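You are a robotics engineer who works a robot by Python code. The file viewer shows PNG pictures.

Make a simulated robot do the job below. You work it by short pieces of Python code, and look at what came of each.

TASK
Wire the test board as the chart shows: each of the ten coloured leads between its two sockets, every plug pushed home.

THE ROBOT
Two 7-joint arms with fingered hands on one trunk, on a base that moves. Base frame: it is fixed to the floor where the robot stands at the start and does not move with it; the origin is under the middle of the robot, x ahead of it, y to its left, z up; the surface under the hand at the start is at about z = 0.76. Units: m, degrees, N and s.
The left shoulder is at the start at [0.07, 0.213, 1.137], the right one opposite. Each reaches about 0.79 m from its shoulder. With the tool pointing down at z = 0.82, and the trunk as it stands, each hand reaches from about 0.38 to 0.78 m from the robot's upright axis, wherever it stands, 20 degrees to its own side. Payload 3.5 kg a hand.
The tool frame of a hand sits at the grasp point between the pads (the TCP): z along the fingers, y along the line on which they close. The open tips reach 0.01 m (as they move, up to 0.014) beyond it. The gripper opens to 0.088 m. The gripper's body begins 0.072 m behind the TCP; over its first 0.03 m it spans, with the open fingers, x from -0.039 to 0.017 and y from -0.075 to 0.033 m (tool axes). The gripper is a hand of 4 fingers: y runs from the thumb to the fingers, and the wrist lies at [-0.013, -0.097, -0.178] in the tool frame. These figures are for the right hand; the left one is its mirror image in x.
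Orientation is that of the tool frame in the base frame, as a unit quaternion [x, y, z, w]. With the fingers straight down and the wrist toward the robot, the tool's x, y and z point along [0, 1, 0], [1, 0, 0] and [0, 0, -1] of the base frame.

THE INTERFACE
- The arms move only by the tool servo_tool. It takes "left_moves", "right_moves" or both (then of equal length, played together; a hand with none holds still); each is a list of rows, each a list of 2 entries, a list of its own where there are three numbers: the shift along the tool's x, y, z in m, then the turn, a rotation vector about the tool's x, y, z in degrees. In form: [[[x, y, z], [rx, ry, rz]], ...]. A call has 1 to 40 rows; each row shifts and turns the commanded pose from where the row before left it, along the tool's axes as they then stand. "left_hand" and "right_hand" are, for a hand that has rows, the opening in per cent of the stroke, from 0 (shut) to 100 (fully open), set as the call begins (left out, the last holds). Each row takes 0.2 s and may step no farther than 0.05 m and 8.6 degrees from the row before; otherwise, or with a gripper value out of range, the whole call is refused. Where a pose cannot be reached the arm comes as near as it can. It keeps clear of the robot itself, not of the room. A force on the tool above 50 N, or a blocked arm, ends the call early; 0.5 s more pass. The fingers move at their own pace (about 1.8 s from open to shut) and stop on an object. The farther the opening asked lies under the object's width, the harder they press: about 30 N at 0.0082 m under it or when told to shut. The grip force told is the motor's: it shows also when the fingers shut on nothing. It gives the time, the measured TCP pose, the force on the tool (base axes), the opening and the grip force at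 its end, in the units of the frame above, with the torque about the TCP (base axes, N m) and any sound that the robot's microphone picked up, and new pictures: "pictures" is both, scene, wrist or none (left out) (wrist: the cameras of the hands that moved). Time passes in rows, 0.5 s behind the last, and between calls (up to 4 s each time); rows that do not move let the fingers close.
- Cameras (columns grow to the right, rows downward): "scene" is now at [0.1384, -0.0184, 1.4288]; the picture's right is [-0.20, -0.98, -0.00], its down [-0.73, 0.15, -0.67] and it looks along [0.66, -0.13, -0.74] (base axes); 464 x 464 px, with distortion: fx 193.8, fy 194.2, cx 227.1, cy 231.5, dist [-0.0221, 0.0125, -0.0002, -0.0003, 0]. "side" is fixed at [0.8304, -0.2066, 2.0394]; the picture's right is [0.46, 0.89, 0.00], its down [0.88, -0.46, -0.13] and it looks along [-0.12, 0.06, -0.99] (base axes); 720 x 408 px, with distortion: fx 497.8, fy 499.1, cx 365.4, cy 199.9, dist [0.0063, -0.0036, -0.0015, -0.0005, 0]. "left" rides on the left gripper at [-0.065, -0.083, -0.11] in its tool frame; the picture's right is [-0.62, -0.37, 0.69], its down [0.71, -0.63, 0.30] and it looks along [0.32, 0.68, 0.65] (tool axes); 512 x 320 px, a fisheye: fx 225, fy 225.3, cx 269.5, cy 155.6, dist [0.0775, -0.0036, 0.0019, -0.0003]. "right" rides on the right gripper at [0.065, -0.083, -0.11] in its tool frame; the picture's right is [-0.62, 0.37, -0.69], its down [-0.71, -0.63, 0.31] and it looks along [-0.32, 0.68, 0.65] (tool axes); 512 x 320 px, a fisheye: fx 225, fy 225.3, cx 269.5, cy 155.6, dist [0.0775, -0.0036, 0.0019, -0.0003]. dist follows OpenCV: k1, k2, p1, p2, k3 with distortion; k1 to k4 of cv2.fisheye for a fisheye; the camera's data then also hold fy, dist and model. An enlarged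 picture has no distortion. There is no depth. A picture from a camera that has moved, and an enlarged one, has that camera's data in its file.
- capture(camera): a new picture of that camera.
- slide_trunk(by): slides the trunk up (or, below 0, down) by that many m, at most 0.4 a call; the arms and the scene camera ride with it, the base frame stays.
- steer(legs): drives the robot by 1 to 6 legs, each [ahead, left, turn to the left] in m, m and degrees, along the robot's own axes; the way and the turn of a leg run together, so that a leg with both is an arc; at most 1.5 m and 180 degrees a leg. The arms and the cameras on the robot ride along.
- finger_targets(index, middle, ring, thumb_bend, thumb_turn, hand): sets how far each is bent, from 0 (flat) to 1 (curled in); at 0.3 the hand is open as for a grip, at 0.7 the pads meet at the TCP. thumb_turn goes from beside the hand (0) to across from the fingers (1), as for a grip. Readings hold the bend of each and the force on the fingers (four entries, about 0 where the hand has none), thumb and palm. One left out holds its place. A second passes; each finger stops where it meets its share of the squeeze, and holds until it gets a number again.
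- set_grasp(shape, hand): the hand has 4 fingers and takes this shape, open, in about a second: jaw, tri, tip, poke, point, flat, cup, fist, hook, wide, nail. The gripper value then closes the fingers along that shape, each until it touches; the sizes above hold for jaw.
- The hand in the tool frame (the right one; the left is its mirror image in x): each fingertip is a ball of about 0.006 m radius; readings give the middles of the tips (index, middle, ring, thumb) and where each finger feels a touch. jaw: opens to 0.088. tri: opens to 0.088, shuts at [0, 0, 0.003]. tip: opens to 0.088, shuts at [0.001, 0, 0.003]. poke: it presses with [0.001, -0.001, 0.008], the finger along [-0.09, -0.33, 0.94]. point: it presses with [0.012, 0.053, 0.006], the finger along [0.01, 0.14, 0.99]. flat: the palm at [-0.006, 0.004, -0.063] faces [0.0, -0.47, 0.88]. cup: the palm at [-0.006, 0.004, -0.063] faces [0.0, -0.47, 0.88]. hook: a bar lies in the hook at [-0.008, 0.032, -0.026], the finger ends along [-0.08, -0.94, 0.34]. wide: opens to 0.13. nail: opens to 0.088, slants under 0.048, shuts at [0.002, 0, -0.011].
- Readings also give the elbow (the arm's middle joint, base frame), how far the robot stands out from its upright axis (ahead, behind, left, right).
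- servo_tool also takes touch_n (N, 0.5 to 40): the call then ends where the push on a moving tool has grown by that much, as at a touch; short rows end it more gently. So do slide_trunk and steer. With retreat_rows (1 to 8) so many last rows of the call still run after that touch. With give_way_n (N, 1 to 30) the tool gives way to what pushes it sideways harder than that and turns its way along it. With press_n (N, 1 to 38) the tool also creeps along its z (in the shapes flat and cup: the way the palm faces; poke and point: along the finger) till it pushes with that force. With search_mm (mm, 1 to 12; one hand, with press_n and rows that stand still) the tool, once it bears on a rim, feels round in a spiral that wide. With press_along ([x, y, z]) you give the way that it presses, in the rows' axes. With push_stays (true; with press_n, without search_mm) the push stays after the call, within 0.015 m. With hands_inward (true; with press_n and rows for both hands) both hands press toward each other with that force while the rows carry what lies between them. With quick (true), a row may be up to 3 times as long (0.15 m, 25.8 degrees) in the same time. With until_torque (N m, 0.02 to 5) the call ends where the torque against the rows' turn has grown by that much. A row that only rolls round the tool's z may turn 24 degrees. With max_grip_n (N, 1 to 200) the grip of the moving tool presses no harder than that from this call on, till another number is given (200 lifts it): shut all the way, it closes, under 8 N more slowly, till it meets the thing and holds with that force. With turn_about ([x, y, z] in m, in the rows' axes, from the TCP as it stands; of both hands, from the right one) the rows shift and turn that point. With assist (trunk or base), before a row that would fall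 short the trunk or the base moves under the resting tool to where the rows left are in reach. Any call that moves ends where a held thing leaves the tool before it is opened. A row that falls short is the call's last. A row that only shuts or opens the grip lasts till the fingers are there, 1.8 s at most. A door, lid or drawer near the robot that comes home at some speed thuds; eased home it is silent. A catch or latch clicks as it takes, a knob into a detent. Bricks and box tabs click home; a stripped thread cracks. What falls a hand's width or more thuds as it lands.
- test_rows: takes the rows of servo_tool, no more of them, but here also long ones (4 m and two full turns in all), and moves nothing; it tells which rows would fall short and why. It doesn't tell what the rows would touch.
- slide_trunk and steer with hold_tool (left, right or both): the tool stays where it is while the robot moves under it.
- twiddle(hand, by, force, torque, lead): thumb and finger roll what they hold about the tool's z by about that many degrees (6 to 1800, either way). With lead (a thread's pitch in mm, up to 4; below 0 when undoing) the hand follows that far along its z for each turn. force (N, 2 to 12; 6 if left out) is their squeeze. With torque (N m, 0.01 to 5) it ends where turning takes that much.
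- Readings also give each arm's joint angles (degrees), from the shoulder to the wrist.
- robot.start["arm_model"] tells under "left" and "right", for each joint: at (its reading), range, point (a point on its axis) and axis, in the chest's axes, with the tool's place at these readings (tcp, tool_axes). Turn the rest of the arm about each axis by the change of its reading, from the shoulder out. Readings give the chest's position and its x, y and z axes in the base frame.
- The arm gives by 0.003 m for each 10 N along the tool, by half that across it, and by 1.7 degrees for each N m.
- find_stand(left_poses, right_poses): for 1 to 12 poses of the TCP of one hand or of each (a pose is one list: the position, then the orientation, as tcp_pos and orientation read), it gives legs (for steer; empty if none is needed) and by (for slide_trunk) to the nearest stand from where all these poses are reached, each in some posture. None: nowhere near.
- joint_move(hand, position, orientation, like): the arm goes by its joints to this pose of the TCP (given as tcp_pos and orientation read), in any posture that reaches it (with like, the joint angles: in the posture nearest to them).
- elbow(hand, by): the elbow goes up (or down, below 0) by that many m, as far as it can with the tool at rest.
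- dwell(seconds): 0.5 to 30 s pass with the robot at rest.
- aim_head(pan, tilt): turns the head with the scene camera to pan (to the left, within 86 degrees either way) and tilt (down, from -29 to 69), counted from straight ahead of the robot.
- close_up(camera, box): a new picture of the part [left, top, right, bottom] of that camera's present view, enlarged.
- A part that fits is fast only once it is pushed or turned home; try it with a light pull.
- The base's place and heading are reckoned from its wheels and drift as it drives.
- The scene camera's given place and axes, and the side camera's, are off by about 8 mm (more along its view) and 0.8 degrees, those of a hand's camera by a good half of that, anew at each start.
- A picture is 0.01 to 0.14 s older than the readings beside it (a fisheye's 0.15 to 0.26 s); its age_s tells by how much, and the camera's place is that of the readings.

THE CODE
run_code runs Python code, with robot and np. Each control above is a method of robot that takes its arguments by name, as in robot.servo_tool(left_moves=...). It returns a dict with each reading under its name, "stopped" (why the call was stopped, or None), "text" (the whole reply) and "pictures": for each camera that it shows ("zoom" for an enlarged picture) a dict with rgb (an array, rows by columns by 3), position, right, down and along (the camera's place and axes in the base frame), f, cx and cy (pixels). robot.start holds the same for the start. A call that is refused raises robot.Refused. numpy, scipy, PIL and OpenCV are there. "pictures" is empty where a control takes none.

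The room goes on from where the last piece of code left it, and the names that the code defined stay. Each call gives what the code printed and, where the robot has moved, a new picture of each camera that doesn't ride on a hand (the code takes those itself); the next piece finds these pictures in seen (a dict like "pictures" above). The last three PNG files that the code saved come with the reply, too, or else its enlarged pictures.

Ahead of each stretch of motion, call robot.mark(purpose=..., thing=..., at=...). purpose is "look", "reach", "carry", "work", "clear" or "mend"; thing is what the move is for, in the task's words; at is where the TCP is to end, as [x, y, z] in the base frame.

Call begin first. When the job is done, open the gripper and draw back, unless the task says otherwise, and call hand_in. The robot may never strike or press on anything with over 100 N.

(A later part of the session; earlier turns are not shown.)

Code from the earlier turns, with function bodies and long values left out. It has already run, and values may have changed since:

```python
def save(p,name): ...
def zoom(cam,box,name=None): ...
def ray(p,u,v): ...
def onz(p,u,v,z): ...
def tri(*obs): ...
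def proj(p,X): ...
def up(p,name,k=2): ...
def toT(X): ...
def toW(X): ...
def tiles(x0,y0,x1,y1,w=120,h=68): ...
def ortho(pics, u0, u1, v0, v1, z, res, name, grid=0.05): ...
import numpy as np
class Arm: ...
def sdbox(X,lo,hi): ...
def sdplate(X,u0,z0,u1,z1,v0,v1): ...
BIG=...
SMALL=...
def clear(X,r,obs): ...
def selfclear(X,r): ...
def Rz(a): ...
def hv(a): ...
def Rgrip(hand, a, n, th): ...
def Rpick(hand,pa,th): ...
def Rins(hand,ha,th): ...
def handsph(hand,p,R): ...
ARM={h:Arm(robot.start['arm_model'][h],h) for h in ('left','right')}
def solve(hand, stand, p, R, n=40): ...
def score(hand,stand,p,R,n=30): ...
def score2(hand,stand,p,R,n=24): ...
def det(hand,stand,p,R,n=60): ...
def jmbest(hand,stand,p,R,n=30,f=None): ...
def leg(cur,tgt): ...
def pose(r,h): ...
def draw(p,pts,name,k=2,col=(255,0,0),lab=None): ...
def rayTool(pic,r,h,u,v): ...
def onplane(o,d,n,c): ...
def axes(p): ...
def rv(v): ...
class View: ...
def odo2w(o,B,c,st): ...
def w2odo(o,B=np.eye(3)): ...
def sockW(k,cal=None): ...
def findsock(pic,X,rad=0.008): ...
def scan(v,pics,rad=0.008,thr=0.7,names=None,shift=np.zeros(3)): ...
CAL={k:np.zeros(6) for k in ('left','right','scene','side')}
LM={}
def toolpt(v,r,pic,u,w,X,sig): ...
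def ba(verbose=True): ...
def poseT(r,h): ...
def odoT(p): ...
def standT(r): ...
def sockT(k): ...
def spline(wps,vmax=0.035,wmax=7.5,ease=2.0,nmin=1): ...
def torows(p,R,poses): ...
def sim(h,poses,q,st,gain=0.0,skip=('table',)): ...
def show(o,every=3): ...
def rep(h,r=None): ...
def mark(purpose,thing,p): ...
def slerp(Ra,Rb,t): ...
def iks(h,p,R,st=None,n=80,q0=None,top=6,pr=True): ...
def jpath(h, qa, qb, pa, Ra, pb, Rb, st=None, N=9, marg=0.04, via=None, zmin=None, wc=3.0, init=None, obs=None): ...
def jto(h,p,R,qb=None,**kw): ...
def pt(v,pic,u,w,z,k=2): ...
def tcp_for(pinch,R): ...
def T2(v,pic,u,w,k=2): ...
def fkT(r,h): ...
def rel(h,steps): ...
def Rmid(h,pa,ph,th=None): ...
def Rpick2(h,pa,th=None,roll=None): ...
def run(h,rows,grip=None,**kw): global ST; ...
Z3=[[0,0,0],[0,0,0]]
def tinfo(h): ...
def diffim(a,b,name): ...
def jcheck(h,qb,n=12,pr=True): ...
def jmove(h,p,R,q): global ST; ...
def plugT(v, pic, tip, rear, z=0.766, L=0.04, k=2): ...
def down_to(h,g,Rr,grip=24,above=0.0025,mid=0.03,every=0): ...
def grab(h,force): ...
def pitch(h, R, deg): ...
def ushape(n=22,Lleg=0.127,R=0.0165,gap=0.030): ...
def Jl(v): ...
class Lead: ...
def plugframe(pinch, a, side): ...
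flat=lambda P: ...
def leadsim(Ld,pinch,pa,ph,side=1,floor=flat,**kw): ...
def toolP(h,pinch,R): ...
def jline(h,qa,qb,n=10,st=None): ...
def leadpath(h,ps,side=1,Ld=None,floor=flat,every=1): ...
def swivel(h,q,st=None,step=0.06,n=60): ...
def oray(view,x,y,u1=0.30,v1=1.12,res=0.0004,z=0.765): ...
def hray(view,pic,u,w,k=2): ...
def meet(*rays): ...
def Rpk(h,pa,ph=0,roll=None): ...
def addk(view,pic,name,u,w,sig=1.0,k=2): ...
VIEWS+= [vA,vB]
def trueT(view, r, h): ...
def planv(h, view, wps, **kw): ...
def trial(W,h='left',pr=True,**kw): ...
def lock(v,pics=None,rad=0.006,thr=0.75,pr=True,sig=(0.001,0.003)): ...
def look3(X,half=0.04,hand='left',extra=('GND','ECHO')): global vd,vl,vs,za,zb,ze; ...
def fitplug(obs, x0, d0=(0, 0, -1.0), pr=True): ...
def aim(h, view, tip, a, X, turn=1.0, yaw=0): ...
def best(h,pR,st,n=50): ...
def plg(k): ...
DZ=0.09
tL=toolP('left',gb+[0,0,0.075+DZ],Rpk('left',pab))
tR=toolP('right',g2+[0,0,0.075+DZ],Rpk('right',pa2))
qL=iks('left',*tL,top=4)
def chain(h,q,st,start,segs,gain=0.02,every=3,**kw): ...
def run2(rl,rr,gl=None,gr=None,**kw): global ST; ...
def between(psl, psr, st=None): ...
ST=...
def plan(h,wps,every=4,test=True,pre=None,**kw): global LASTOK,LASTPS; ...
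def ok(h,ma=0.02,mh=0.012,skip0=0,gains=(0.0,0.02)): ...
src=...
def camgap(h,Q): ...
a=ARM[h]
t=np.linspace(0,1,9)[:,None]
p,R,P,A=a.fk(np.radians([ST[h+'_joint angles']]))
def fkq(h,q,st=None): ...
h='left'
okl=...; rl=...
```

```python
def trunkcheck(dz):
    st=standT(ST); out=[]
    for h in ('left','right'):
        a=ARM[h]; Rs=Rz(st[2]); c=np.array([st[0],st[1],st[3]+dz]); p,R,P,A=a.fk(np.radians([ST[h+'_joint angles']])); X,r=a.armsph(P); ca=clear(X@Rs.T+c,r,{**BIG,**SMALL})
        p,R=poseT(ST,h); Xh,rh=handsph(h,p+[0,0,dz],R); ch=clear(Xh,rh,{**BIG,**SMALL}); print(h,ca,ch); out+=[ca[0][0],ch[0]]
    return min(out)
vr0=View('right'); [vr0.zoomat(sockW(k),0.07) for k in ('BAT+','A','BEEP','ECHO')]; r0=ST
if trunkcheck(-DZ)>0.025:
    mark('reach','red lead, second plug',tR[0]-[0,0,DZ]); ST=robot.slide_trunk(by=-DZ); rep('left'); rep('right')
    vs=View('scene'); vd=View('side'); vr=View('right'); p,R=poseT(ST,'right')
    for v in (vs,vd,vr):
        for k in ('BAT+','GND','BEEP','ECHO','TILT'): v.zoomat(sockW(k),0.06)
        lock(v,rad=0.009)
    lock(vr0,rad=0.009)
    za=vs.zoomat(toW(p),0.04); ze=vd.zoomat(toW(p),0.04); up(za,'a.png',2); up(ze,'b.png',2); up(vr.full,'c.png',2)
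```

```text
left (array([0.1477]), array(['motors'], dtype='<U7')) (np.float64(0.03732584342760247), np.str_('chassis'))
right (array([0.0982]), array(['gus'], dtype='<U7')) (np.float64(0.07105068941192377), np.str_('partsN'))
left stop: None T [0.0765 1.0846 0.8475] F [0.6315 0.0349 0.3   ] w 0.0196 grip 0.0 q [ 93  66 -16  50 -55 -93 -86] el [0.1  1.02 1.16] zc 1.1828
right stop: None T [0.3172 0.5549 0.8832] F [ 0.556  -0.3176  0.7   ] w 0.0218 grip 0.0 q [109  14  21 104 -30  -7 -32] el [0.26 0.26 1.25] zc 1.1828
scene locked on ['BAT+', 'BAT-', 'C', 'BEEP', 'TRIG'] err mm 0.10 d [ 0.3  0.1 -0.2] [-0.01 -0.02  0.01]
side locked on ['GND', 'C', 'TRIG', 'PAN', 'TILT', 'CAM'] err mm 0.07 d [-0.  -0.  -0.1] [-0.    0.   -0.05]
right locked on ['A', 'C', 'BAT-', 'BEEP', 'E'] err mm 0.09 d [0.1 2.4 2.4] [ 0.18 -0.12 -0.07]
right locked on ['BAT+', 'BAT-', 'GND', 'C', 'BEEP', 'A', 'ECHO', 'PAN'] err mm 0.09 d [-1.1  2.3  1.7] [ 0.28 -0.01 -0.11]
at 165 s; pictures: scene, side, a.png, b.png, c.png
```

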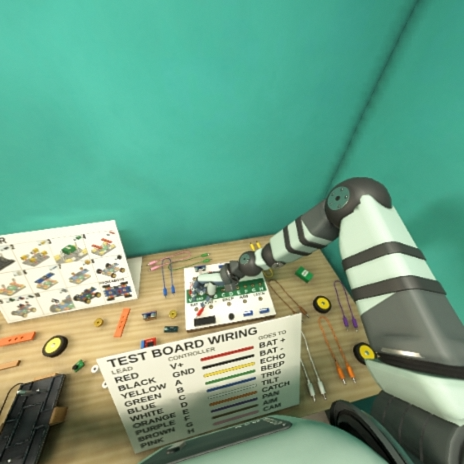

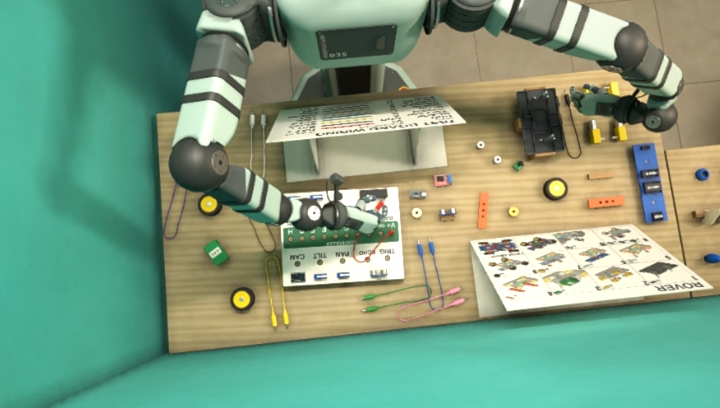

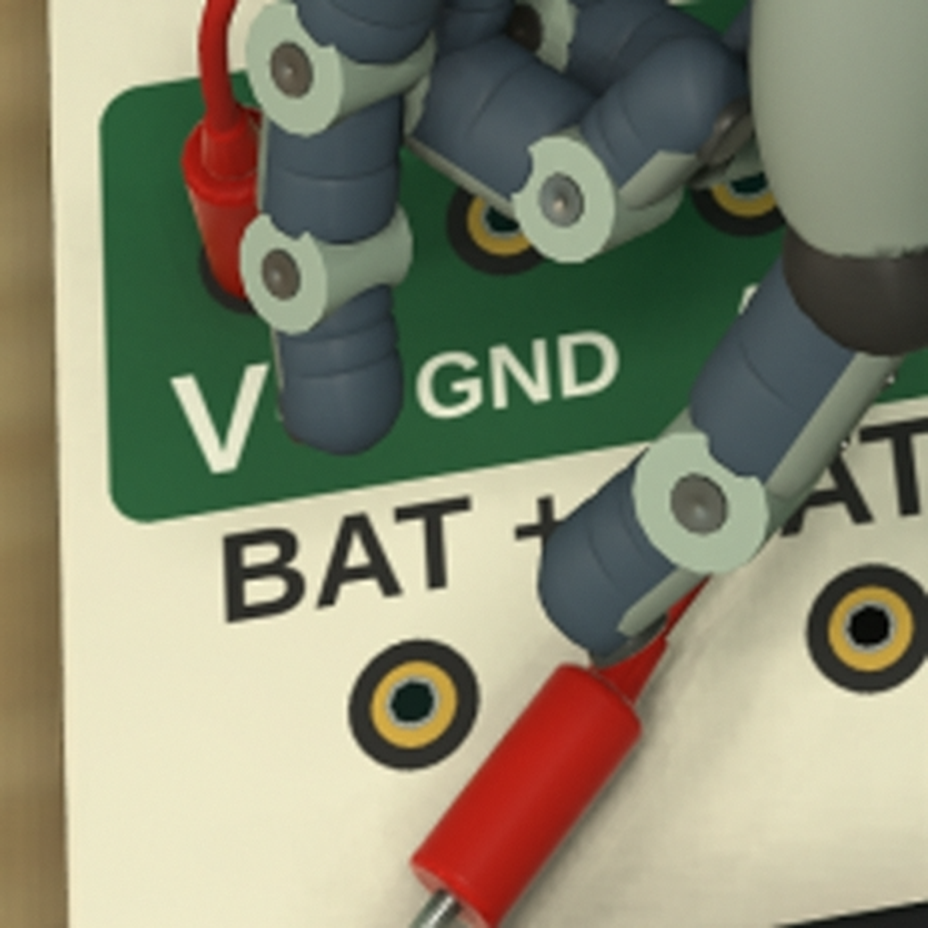

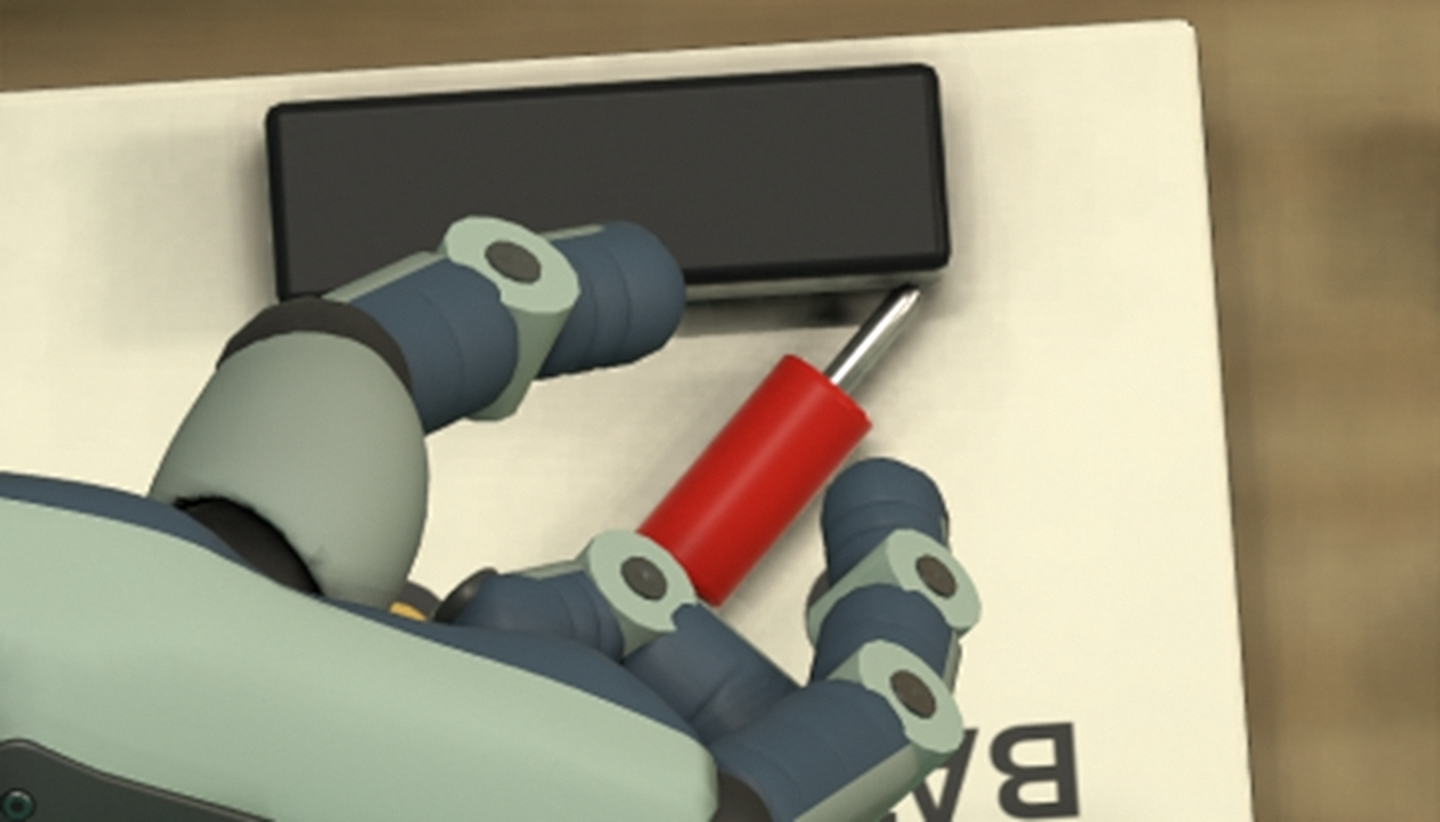

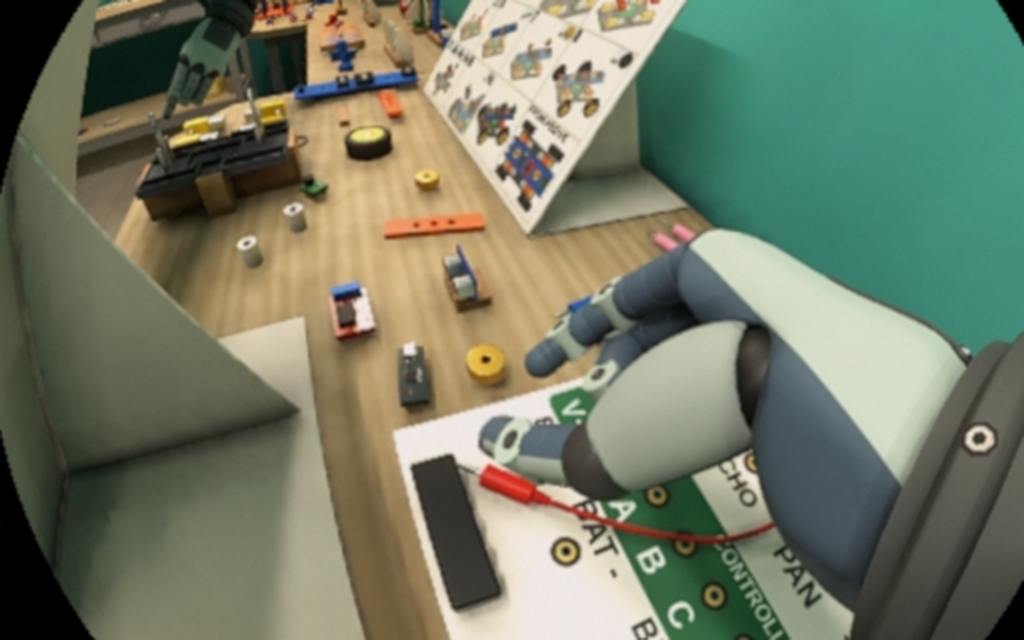

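```python
h='right'; p,R=poseT(ST,h); ft=np.array(ST[h+'_fingertips']); print(ft)
zb=vr.zoomat(toW(p),0.03); up(zb,'a.png',2)
I=meet(hray(vs,za,343,397),hray(vd,ze,884,519)); Th=meet(hray(vs,za,596,595),hray(vd,ze,622,283)); print(I,Th)
print('as read',p+R@ft[0],p+R@ft[3]); pt_,Rt=trueT(vr,ST,h); print('by cam',pt_+Rt@ft[0],pt_+Rt@ft[3])
print(proj(vr.fix(zb),np.array([toW(I[0]),toW(Th[0])]))*2+0.5)
```

```text
[[ 0.      0.0163  0.0028]
 [-0.008  -0.0027 -0.04  ]
 [-0.0206 -0.0059 -0.0457]
 [ 0.0002 -0.0167  0.002 ]]
(array([0.3287, 0.5678, 0.8813]), np.float64(0.0003)) (array([0.3035, 0.5453, 0.883 ]), np.float64(0.0))
as read [0.3276 0.5675 0.8808] [0.3042 0.5443 0.8823]
by cam [0.327  0.5702 0.8835] [0.3036 0.547  0.8849]
[[604.5616 300.3964]
 [364.5062 708.8919]]
at 165 s; pictures: a.png
```

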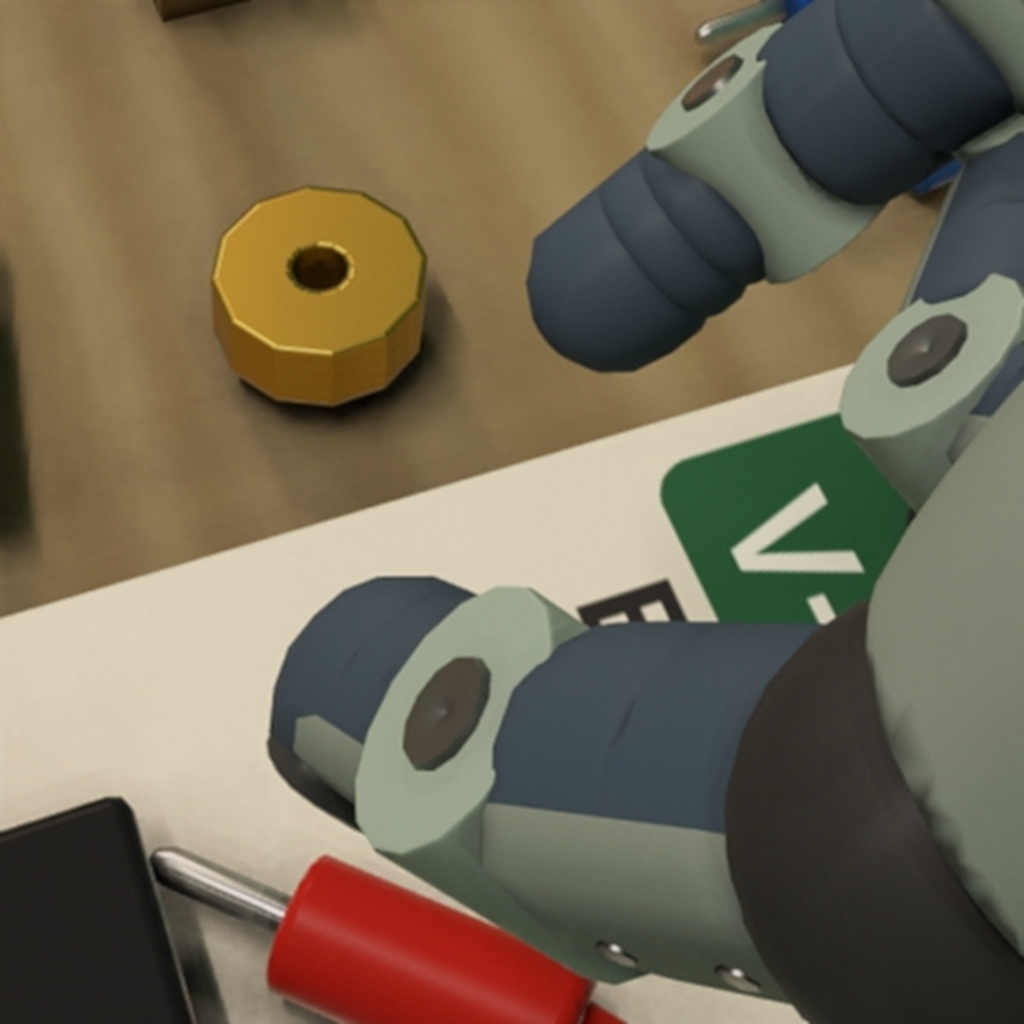

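```python
h='right'
LM['ri']=toW(I[0]); LM['rt']=toW(Th[0])
addk(vs,za,'ri',343,397,2); addk(vs,za,'rt',596,595,2); addk(vd,ze,'ri',884,519,2); addk(vd,ze,'rt',622,283,2); addk(vr,zb,'ri',612,287,2); addk(vr,zb,'rt',384,688,3)
toolpt(vr,ST,zb,612/2,287/2,[0.0003,0.0163,0.0026],0.0005); toolpt(vr,ST,zb,384/2,688/2,[0,-0.0168,0.0018],0.0005)
VIEWS+= [vs,vd,vr,vr0]
old={k:v.copy() for k,v in CAL.items()}
ba(False)
for k in CAL: print(k,np.round(old[k]*1000,1),np.round(CAL[k]*1000,1))
for v in (vs,vd,vr,vr0): print(v.cam,np.round(v.d[:3]*1000,1),np.round(np.degrees(v.d[3:]),2))
p,R=poseT(ST,h); pt_,Rt=trueT(vr,ST,h); print(p,pt_); print('tips',toT(LM['ri']),toT(LM['rt']),'by cam',pt_+Rt@ft[0],pt_+Rt@ft[3]); print(sockT('V+'),sockT('H'))
```

```text
left [-5.2  0.1  4.3  0.5  4.3 -4.2] [-4.5 -0.   5.  -1.5  1.6 -5.2]
right [0.1 0.7 0.9 0.7 3.6 0.6] [-2.3 -0.3  1.9  4.7  5.2 -2.1]
scene [-4.4 -1.6 19.9  1.8 -3.4 -0.7] [-5.6 -3.  22.2 -0.2 -4.5 -4. ]
side [-0.2 -0.3 -2.7 -5.8  0.8  0.8] [-0.2 -0.5 -1.2 -6.1  2.8 -3.2]
st1 [ 3.7 -2.5 -2. ] [ 3.7 -0.5 -1.2]
board [ 742.7 -228.8  799.1 -415.7   -0. ] [ 744.2 -226.3  797.5 -411.5   -0. ]
scene [ 0.1 -0.   0.1] [-0.01  0.01 -0.  ]
side [-0. -0.  0.] [-0.  0. -0.]
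right [0.8 0.2 0.6] [-0.   -0.15  0.03]
right [-0.4  0.5 -0.1] [ 0.08  0.05 -0.03]
[0.3165 0.557  0.8832] [0.3174 0.5576 0.8839]
tips [0.3287 0.5704 0.8807] [0.3038 0.5477 0.8827] by cam [0.3278 0.5703 0.8816] [0.3044 0.547  0.883 ]
[0.3842 0.5849 0.7975] [0.3756 0.3331 0.7975]
at 165 s; pictures: none, as the robot has not moved
```

```python
h='right'
ZB=sockT('V+')[2]
z=ZB+0.006; B=[pt(vd,ze,*c,z) for c in ((828,388),(680,568),(912,290))]; A=[pt(vs,za,*c,z) for c in ((450,890),(602,694))]; print(np.round(B,4),np.round(A,4))
f_=(B[0]+A[0])/2; r_=(B[1]+A[1])/2; d=B[2]-B[1]; pa2=np.degrees(np.arctan2(d[1],d[0])); d/=np.linalg.norm(d); g2=(f_+r_)/2-0.0025*d; print(g2,pa2)
Rr=Rpk(h,pa2)
rows=planv(h,vr,[toolP(h,g2+[0,0,0.03],Rr),toolP(h,g2+[0,0,0.004],Rr)],every=3,vmax=0.016,ease=2)
if ok(h,mh=-0.002):
    mark('reach','red lead, second plug',tcp_for(g2,Rr)); run(h,rows)
    run(h,rel(h,[[0,0,-0.0015]]*6),touch_n=2.5); tinfo(h)
    vs=View('scene'); vd=View('side'); vr=View('right'); p,R=poseT(ST,h)
    za=vs.zoomat(toW(p),0.03); ze=vd.zoomat(toW(p),0.03); BOXR=[512-0-332+27-27,178,512-262,238]; zb=vr.zoomat(toW(p),0.025); up(za,'a.png',2); up(ze,'b.png',2); up(zb,'c.png',2)
```

```text
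[[0.3065 0.5702 0.8035]
 [0.3236 0.5531 0.8035]
 [0.2972 0.5799 0.8035]] [[0.3072 0.5704 0.8035]
 [0.3244 0.5522 0.8035]]
[0.3172 0.5597 0.8035] 134.58649449182892
gain 0.0 arm 0.086 chart @6 hand 0.007 board @6 maxerr 0.000 end q [ 95  11  21  92 -32  -8 -34]
 0 [0.317 0.557 0.88 ] [107  15  22 104 -28  -8 -32] err 0.000 arm 0.096 gus hand 0.068 partsN self 0.08 el [0.27 0.25 1.24]
 3 [0.318 0.557 0.839] [ 99  16  26  98 -25  -9 -36] err 0.000 arm 0.092 chart hand 0.031 partsN self 0.09 el [0.27 0.25 1.2 ]
 6 [0.318 0.557 0.81 ] [ 92  17  29  93 -22 -10 -40] err 0.000 arm 0.082 chart hand 0.007 board self 0.09 el [0.27 0.24 1.17]
gain 0.02 arm 0.082 chart @6 hand 0.007 board @6 maxerr 0.000 end q [ 92  17  29  93 -22 -10 -40]
7 rows: every row is in reach
right stop: None T [0.3203 0.5584 0.8074] F [-0.2209  0.5579 -0.7   ] w 0.0218 grip 0.1 q [ 95  12  20  92 -32  -8 -35] el [0.28 0.27 1.18] zc 1.1827
    {"right joints allow a turn about the tool's z of": [140.0, -70.0]}
right stop: stopped in row 5 (right hand): the force on the tool changed by as much as was asked; the commanded pose now lies on the row's line, as far along as the tool got T [0.3201 0.5575 0.8052] F [1.1894 0.2558 1.3   ] w 0.0217 grip 0.1 q [ 95  11  20  92 -32  -8 -35] el [0.28 0.27 1.18] zc 1.1827
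    {'right_touch': [None, None, None, [-0.0038, -0.0194, 0.0099]], "right joints allow a turn about the tool's z of": [140.0, -60.0], 'stopped in row 5 (right hand)': "the force on the tool changed by as much as was asked; the commanded pose now lies on the row's line, as far along as the tool got"}
  pinch [0.3179 0.5592 0.8023] ff [0.1, 0.1, 0.2, 0.0, 0.9, 0.0] tips [0.0, 0.0163, 0.0028] [0.0002, -0.0167, 0.002] touch [None, None, None, [-0.0038, -0.0194, 0.0099]] depth [None, None, None, 0.0093]
at 168 s; pictures: scene, side, a.png, b.png, c.png
```

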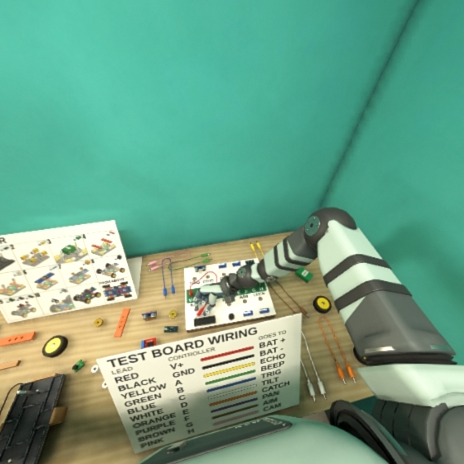

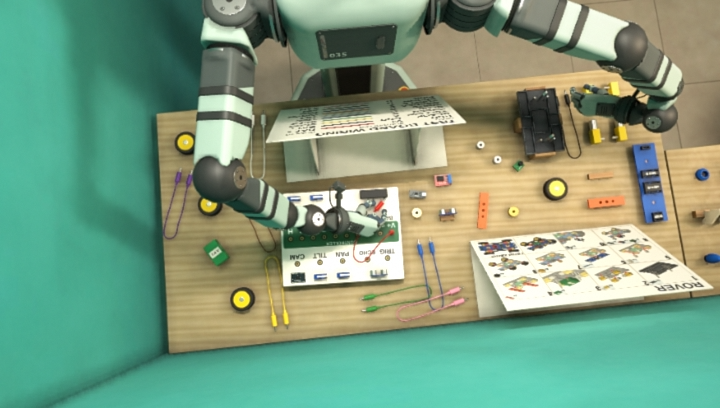

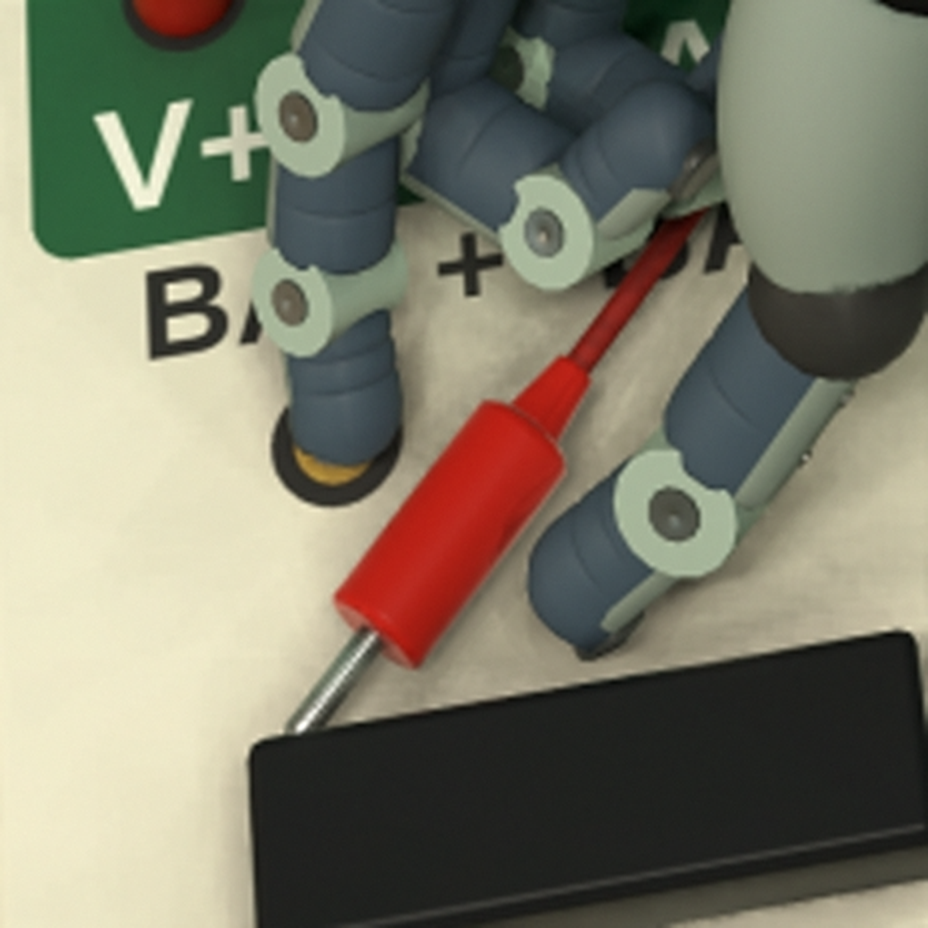

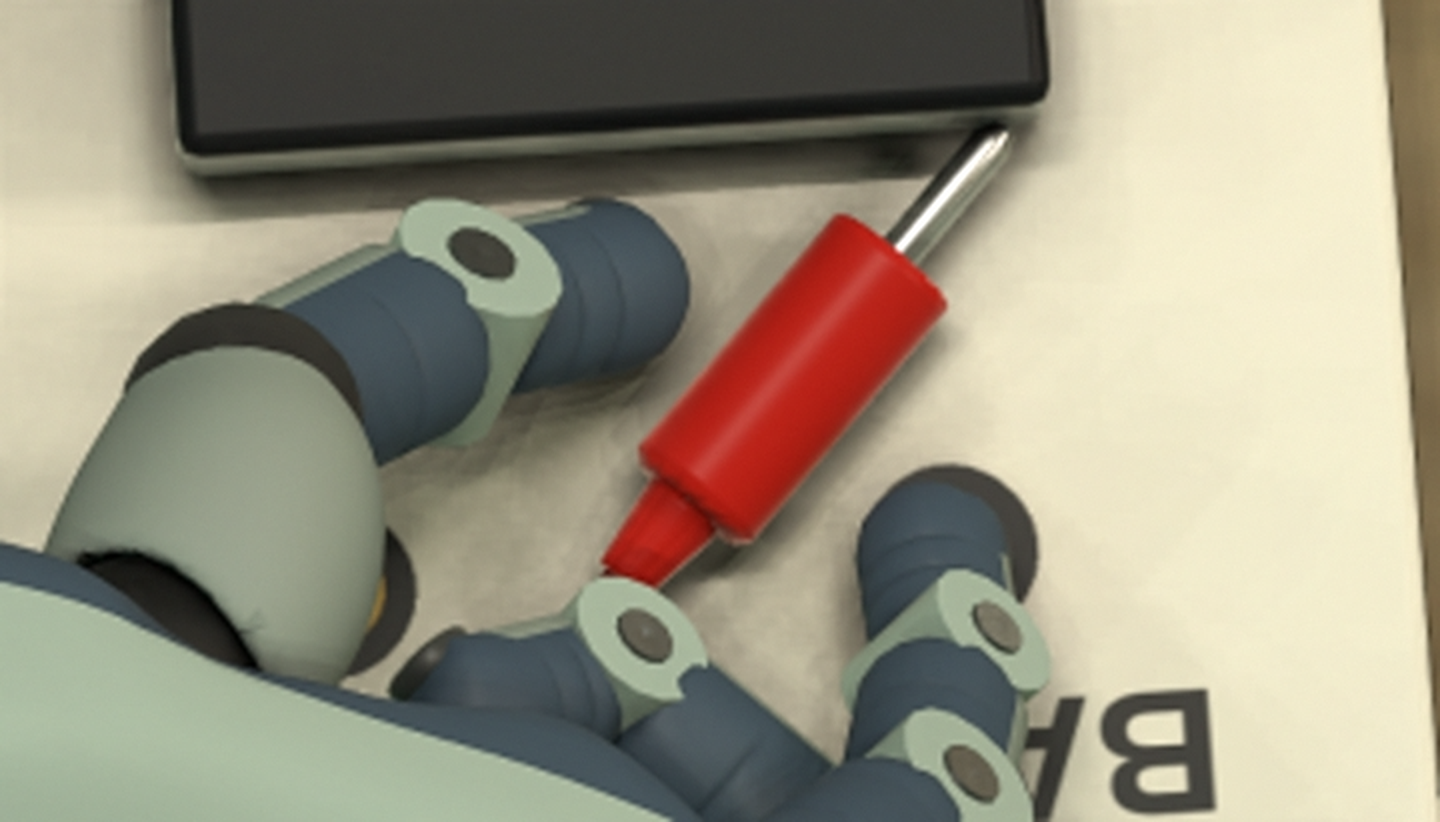

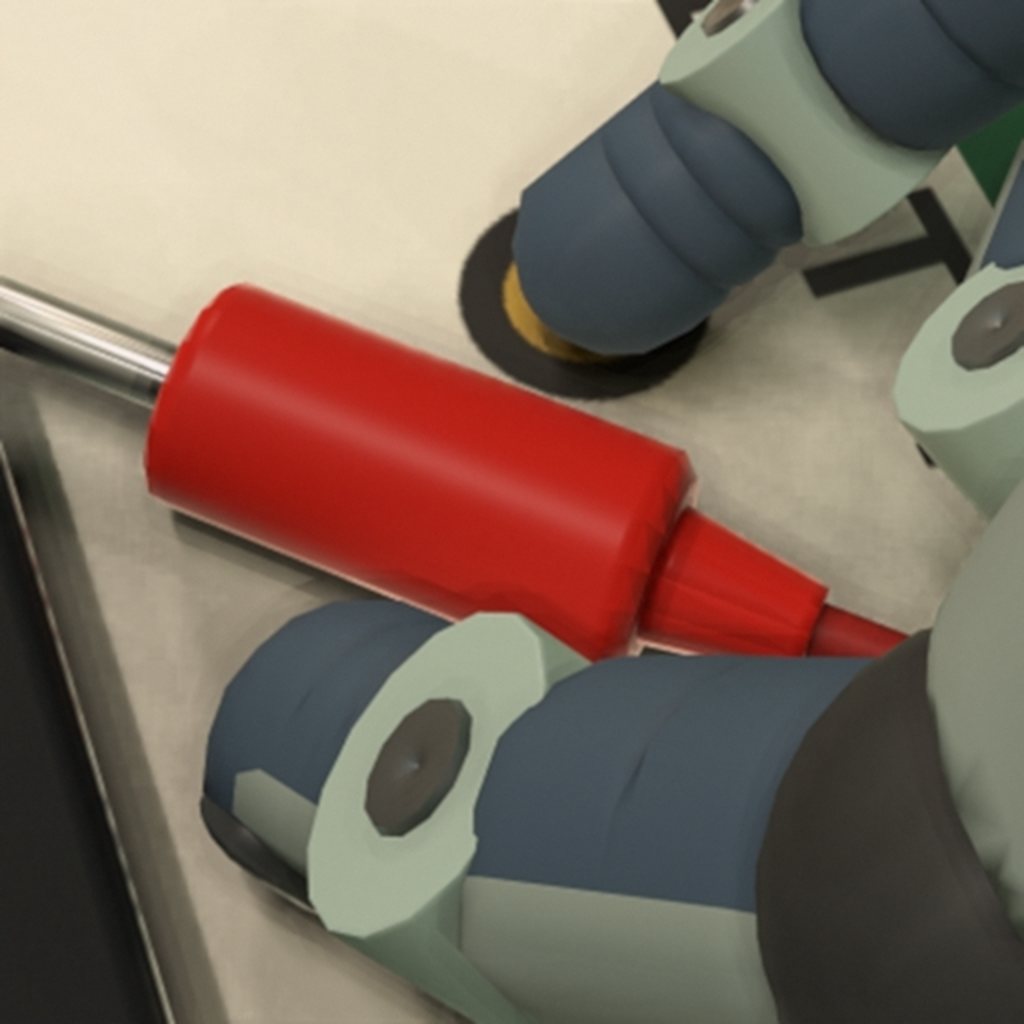

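```python
h='right'
def sep(h): f=np.array(ST[h+'_fingertips']); return round(float(np.linalg.norm(f[0]-f[3])),4)
p,R=poseT(ST,h); mark('reach','red lead, second plug',p)
run(h,rel(h,[[0,0,-0.001]])+[Z3]*4,grip=12,max_grip_n=5); tinfo(h); print('sep',sep(h))
zb1=vr.zoomat(toW(p),0.025); up(zb1,'a.png',2)
if min(ST[h+'_finger forces'][0],ST[h+'_finger forces'][4])>1.2:
    mark('carry','red lead, second plug',p+[0,0,0.009])
    run(h,rel(h,[[0.0003,0,0.002],[0.0005,0,0.003],[0.0005,0,0.004]])); tinfo(h); print('sep',sep(h))
    BOXR=[195,178,265,238]
    zb2=zoom('right',BOXR); up(zb2,'b.png',2)
```

```text
right stop: None T [0.3215 0.56   0.8052] F [0.8812 2.3924 1.8   ] w 0.0126 grip 4.8 q [ 94  11  20  92 -32  -8 -35] el [0.27 0.27 1.18] zc 1.1822
    {'left_mean force': [0.03, 0.12, 0.03], 'right_mean force': [2.36, 1.49, 2.07], 'right_touch': [[-0.0023, 0.0112, 0.0078], None, None, [0.0001, -0.004, 0.0014]], "right joints allow a turn about the tool's z of": [140.0, -60.0]}
  pinch [0.3193 0.5617 0.8023] ff [5.8, 0.0, 0.0, 0.1, 1.7, 0.0] tips [0.0013, 0.0114, 0.0033] [0.0015, -0.0093, 0.0017] touch [[-0.0023, 0.0112, 0.0078], None, None, [0.0001, -0.004, 0.0014]] depth [0.0075, None, None, 0.0009]
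sep 0.0208
right stop: None T [0.3211 0.5564 0.8132] F [0.0581 0.6683 0.6   ] w 0.0144 grip 2.9 q [ 96  12  20  93 -32  -8 -34] el [0.27 0.27 1.19] zc 1.1822
    {'right_touch': [[0.0005, 0.0062, 0.0028], None, None, [0.0009, -0.0056, 0.0021]], "right joints allow a turn about the tool's z of": [140.0, -70.0]}
  pinch [0.3189 0.5581 0.8103] ff [1.6, 0.1, 0.1, 0.0, 1.6, 0.0] tips [0.0002, 0.0111, 0.0036] [-0.0002, -0.0097, 0.0022] touch [[0.0005, 0.0062, 0.0028], None, None, [0.0009, -0.0056, 0.0021]] depth [0.0019, None, None, 0.0008]
sep 0.0209
at 171 s; pictures: scene, side, a.png, b.png
```

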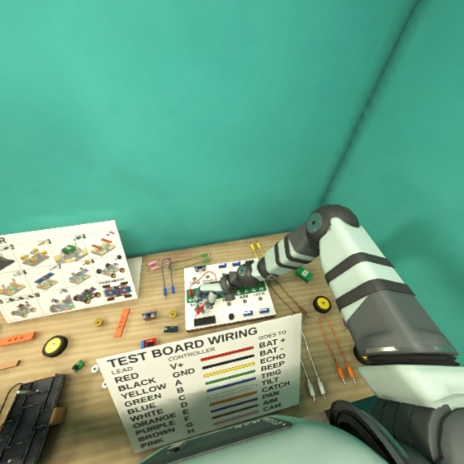

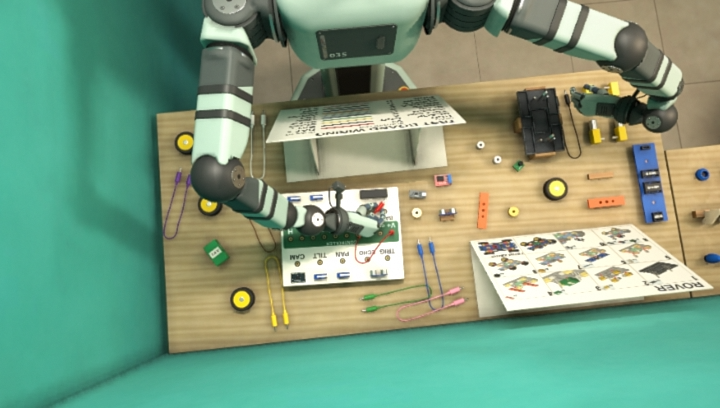

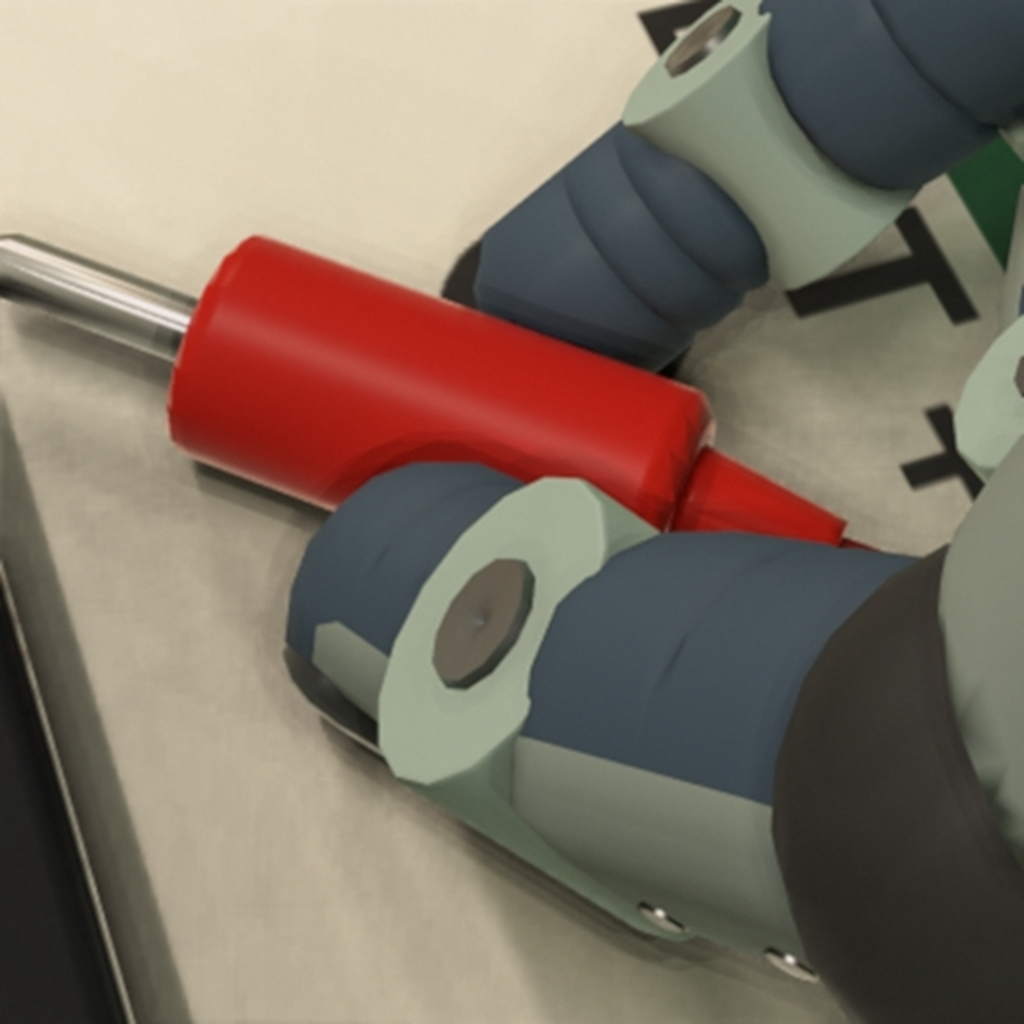

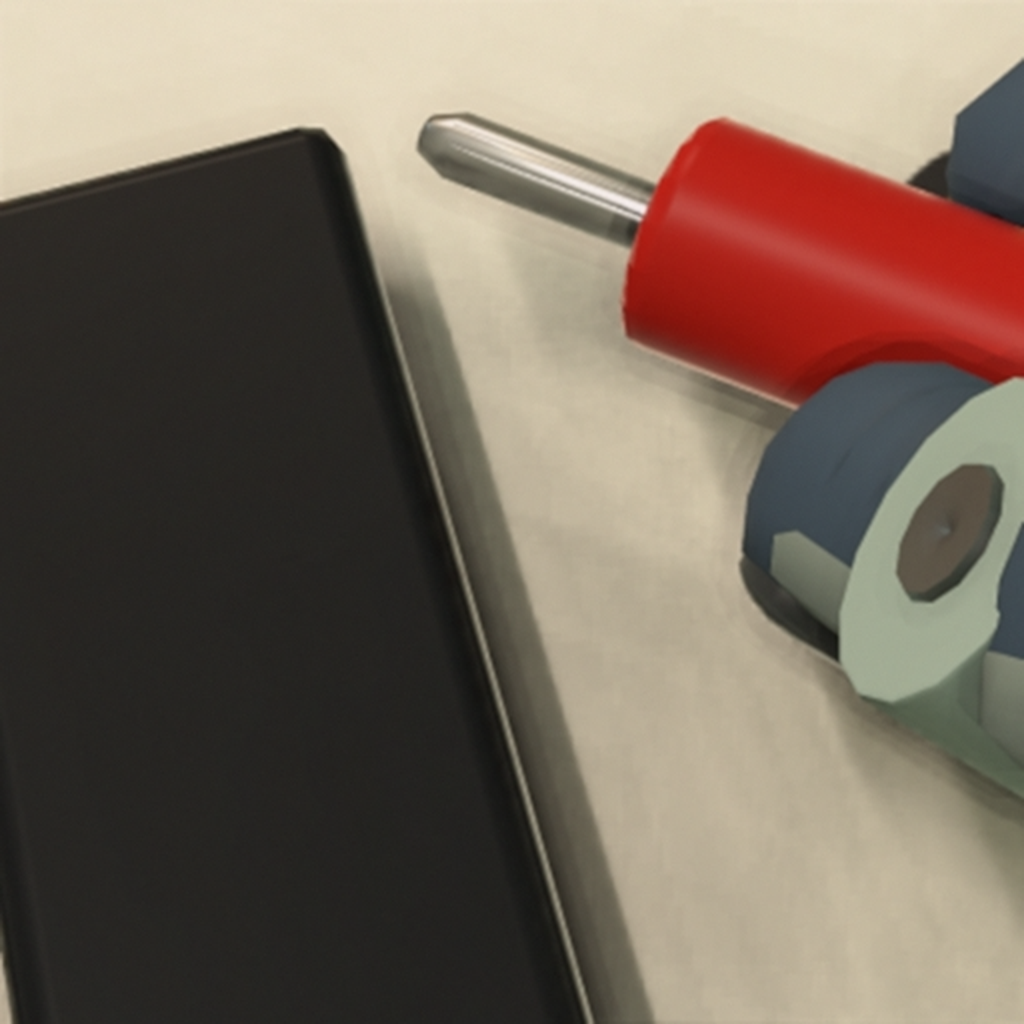

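```python
h='right'; BOXR=[205,172,285,242]
BIG['plugs']=lambda X:np.min([np.maximum(np.linalg.norm(X[...,:2]-sockT(k)[:2],axis=-1)-0.006,X[...,2]-ZB-0.034) for k in DONE],0)
DONE=['V+']
p,R=poseT(ST,h); Re=Rins(h,62,47)
W=[(p+[0.001,0.002,0.02],slerp(R,Re,0.08)),toolP(h,[0.322,0.585,0.875],slerp(R,Re,0.5)),toolP(h,[0.325,0.63,0.905],Re)]
rows=plan(h,W,every=4,vmax=0.02,wmax=7,ease=3)
if ok(h,mh=0.004):
    run(h,[Z3]*6,grip=0,max_grip_n=12); tinfo(h); print('sep',sep(h)); zb1=zoom('right',BOXR); up(zb1,'c.png',2)
    if ST[h+'_finger forces'][0]>3.5 and sep(h)>0.0175:
        mark('carry','red lead, second plug',W[-1][0]); run(h,rows); tinfo(h); print('sep',sep(h))
        vs=View('scene'); vd=View('side'); X=toW([0.38,0.57,0.85]); za=vs.zoomat(X,0.13); ze=vd.zoomat(X,0.13); up(za,'a.png',2); up(ze,'b.png',2); zb2=zoom('right',BOXR); up(zb2,'c.png',2)
```

```text
gain 0.0 arm 0.088 chart @0 hand 0.013 board @0 maxerr 0.000 end q [ 114  -12    8   95  -57  -14 -137]
 0 [0.321 0.557 0.815] [ 95  12  22  93 -30  -9 -36] err 0.000 arm 0.088 chart hand 0.013 board self 0.08 el [0.28 0.26 1.18]
 4 [0.322 0.562 0.846] [ 99  15  25  97 -29 -11 -55] err 0.000 arm 0.096 chart hand 0.028 plugs self 0.09 el [0.27 0.25 1.2 ]
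 8 [0.322 0.574 0.867] [101  15  28  98 -29 -15 -79] err 0.000 arm 0.103 chart hand 0.045 gus self 0.09 el [0.27 0.25 1.22]
12 [0.322 0.589 0.884] [ 104   14   30   99  -27  -18 -103] err 0.000 arm 0.111 chart hand 0.051 plugs self 0.08 el [0.27 0.26 1.23]
16 [0.323 0.606 0.898] [ 106   11   32  100  -26  -20 -126] err 0.000 arm 0.118 chart hand 0.067 plugs self 0.08 el [0.27 0.28 1.24]
20 [0.323 0.624 0.907] [ 108    7   31   99  -27  -23 -148] err 0.000 arm 0.124 chart hand 0.078 gus self 0.07 el [0.27 0.3  1.25]
22 [0.323 0.628 0.908] [ 109    5   30   98  -29  -23 -151] err 0.000 arm 0.126 chart hand 0.077 gus self 0.06 el [0.27 0.3  1.26]
gain 0.02 arm 0.088 chart @0 hand 0.013 board @0 maxerr 0.000 end q [ 109    5   30   98  -29  -23 -151]
23 rows: every row is in reach
right stop: None T [0.3213 0.5566 0.8132] F [ 0.5928 -0.4106  0.5   ] w 0.0111 grip 5.0 q [ 96  12  20  93 -32  -8 -34] el [0.27 0.27 1.19] zc 1.1822
    {'left_mean force': [-0.18, 0.3, 0.2], 'right_mean force': [-0.09, 0.11, 0.01], 'right_touch': [[0.0008, 0.0057, 0.0041], None, None, [0.0, -0.0052, 0.0025]], "right joints allow a turn about the tool's z of": [140.0, -70.0]}
  pinch [0.3191 0.5583 0.8103] ff [4.1, 0.0, 0.0, 0.0, 3.7, 0.1] tips [0.0007, 0.0098, 0.0028] [0.0006, -0.0097, 0.0018] touch [[0.0008, 0.0057, 0.0041], None, None, [0.0, -0.0052, 0.0025]] depth [0.0026, None, None, 0.0017]
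sep 0.0195
right stop: None T [0.3219 0.6294 0.9069] F [0.8174 0.1085 0.1   ] w 0.0101 grip 5.3 q [ 114  -12    7   96  -57  -14 -138] el [0.26 0.38 1.27] zc 1.1822
    {'right_touch': [[0.0001, 0.007, 0.0043], None, None, [0.0003, -0.0039, 0.0033]], "right joints allow a turn about the tool's z of": [170.0, -20.0]}
  pinch [0.3236 0.6319 0.9042] ff [4.5, 0.0, 0.1, 0.0, 4.9, 0.0] tips [0.0006, 0.0113, 0.0028] [0.0013, -0.0096, 0.002] touch [[0.0001, 0.007, 0.0043], None, None, [0.0003, -0.0039, 0.0033]] depth [0.003, None, None, 0.0025]
sep 0.0209
at 177 s; pictures: scene, side, a.png, b.png, c.png
```

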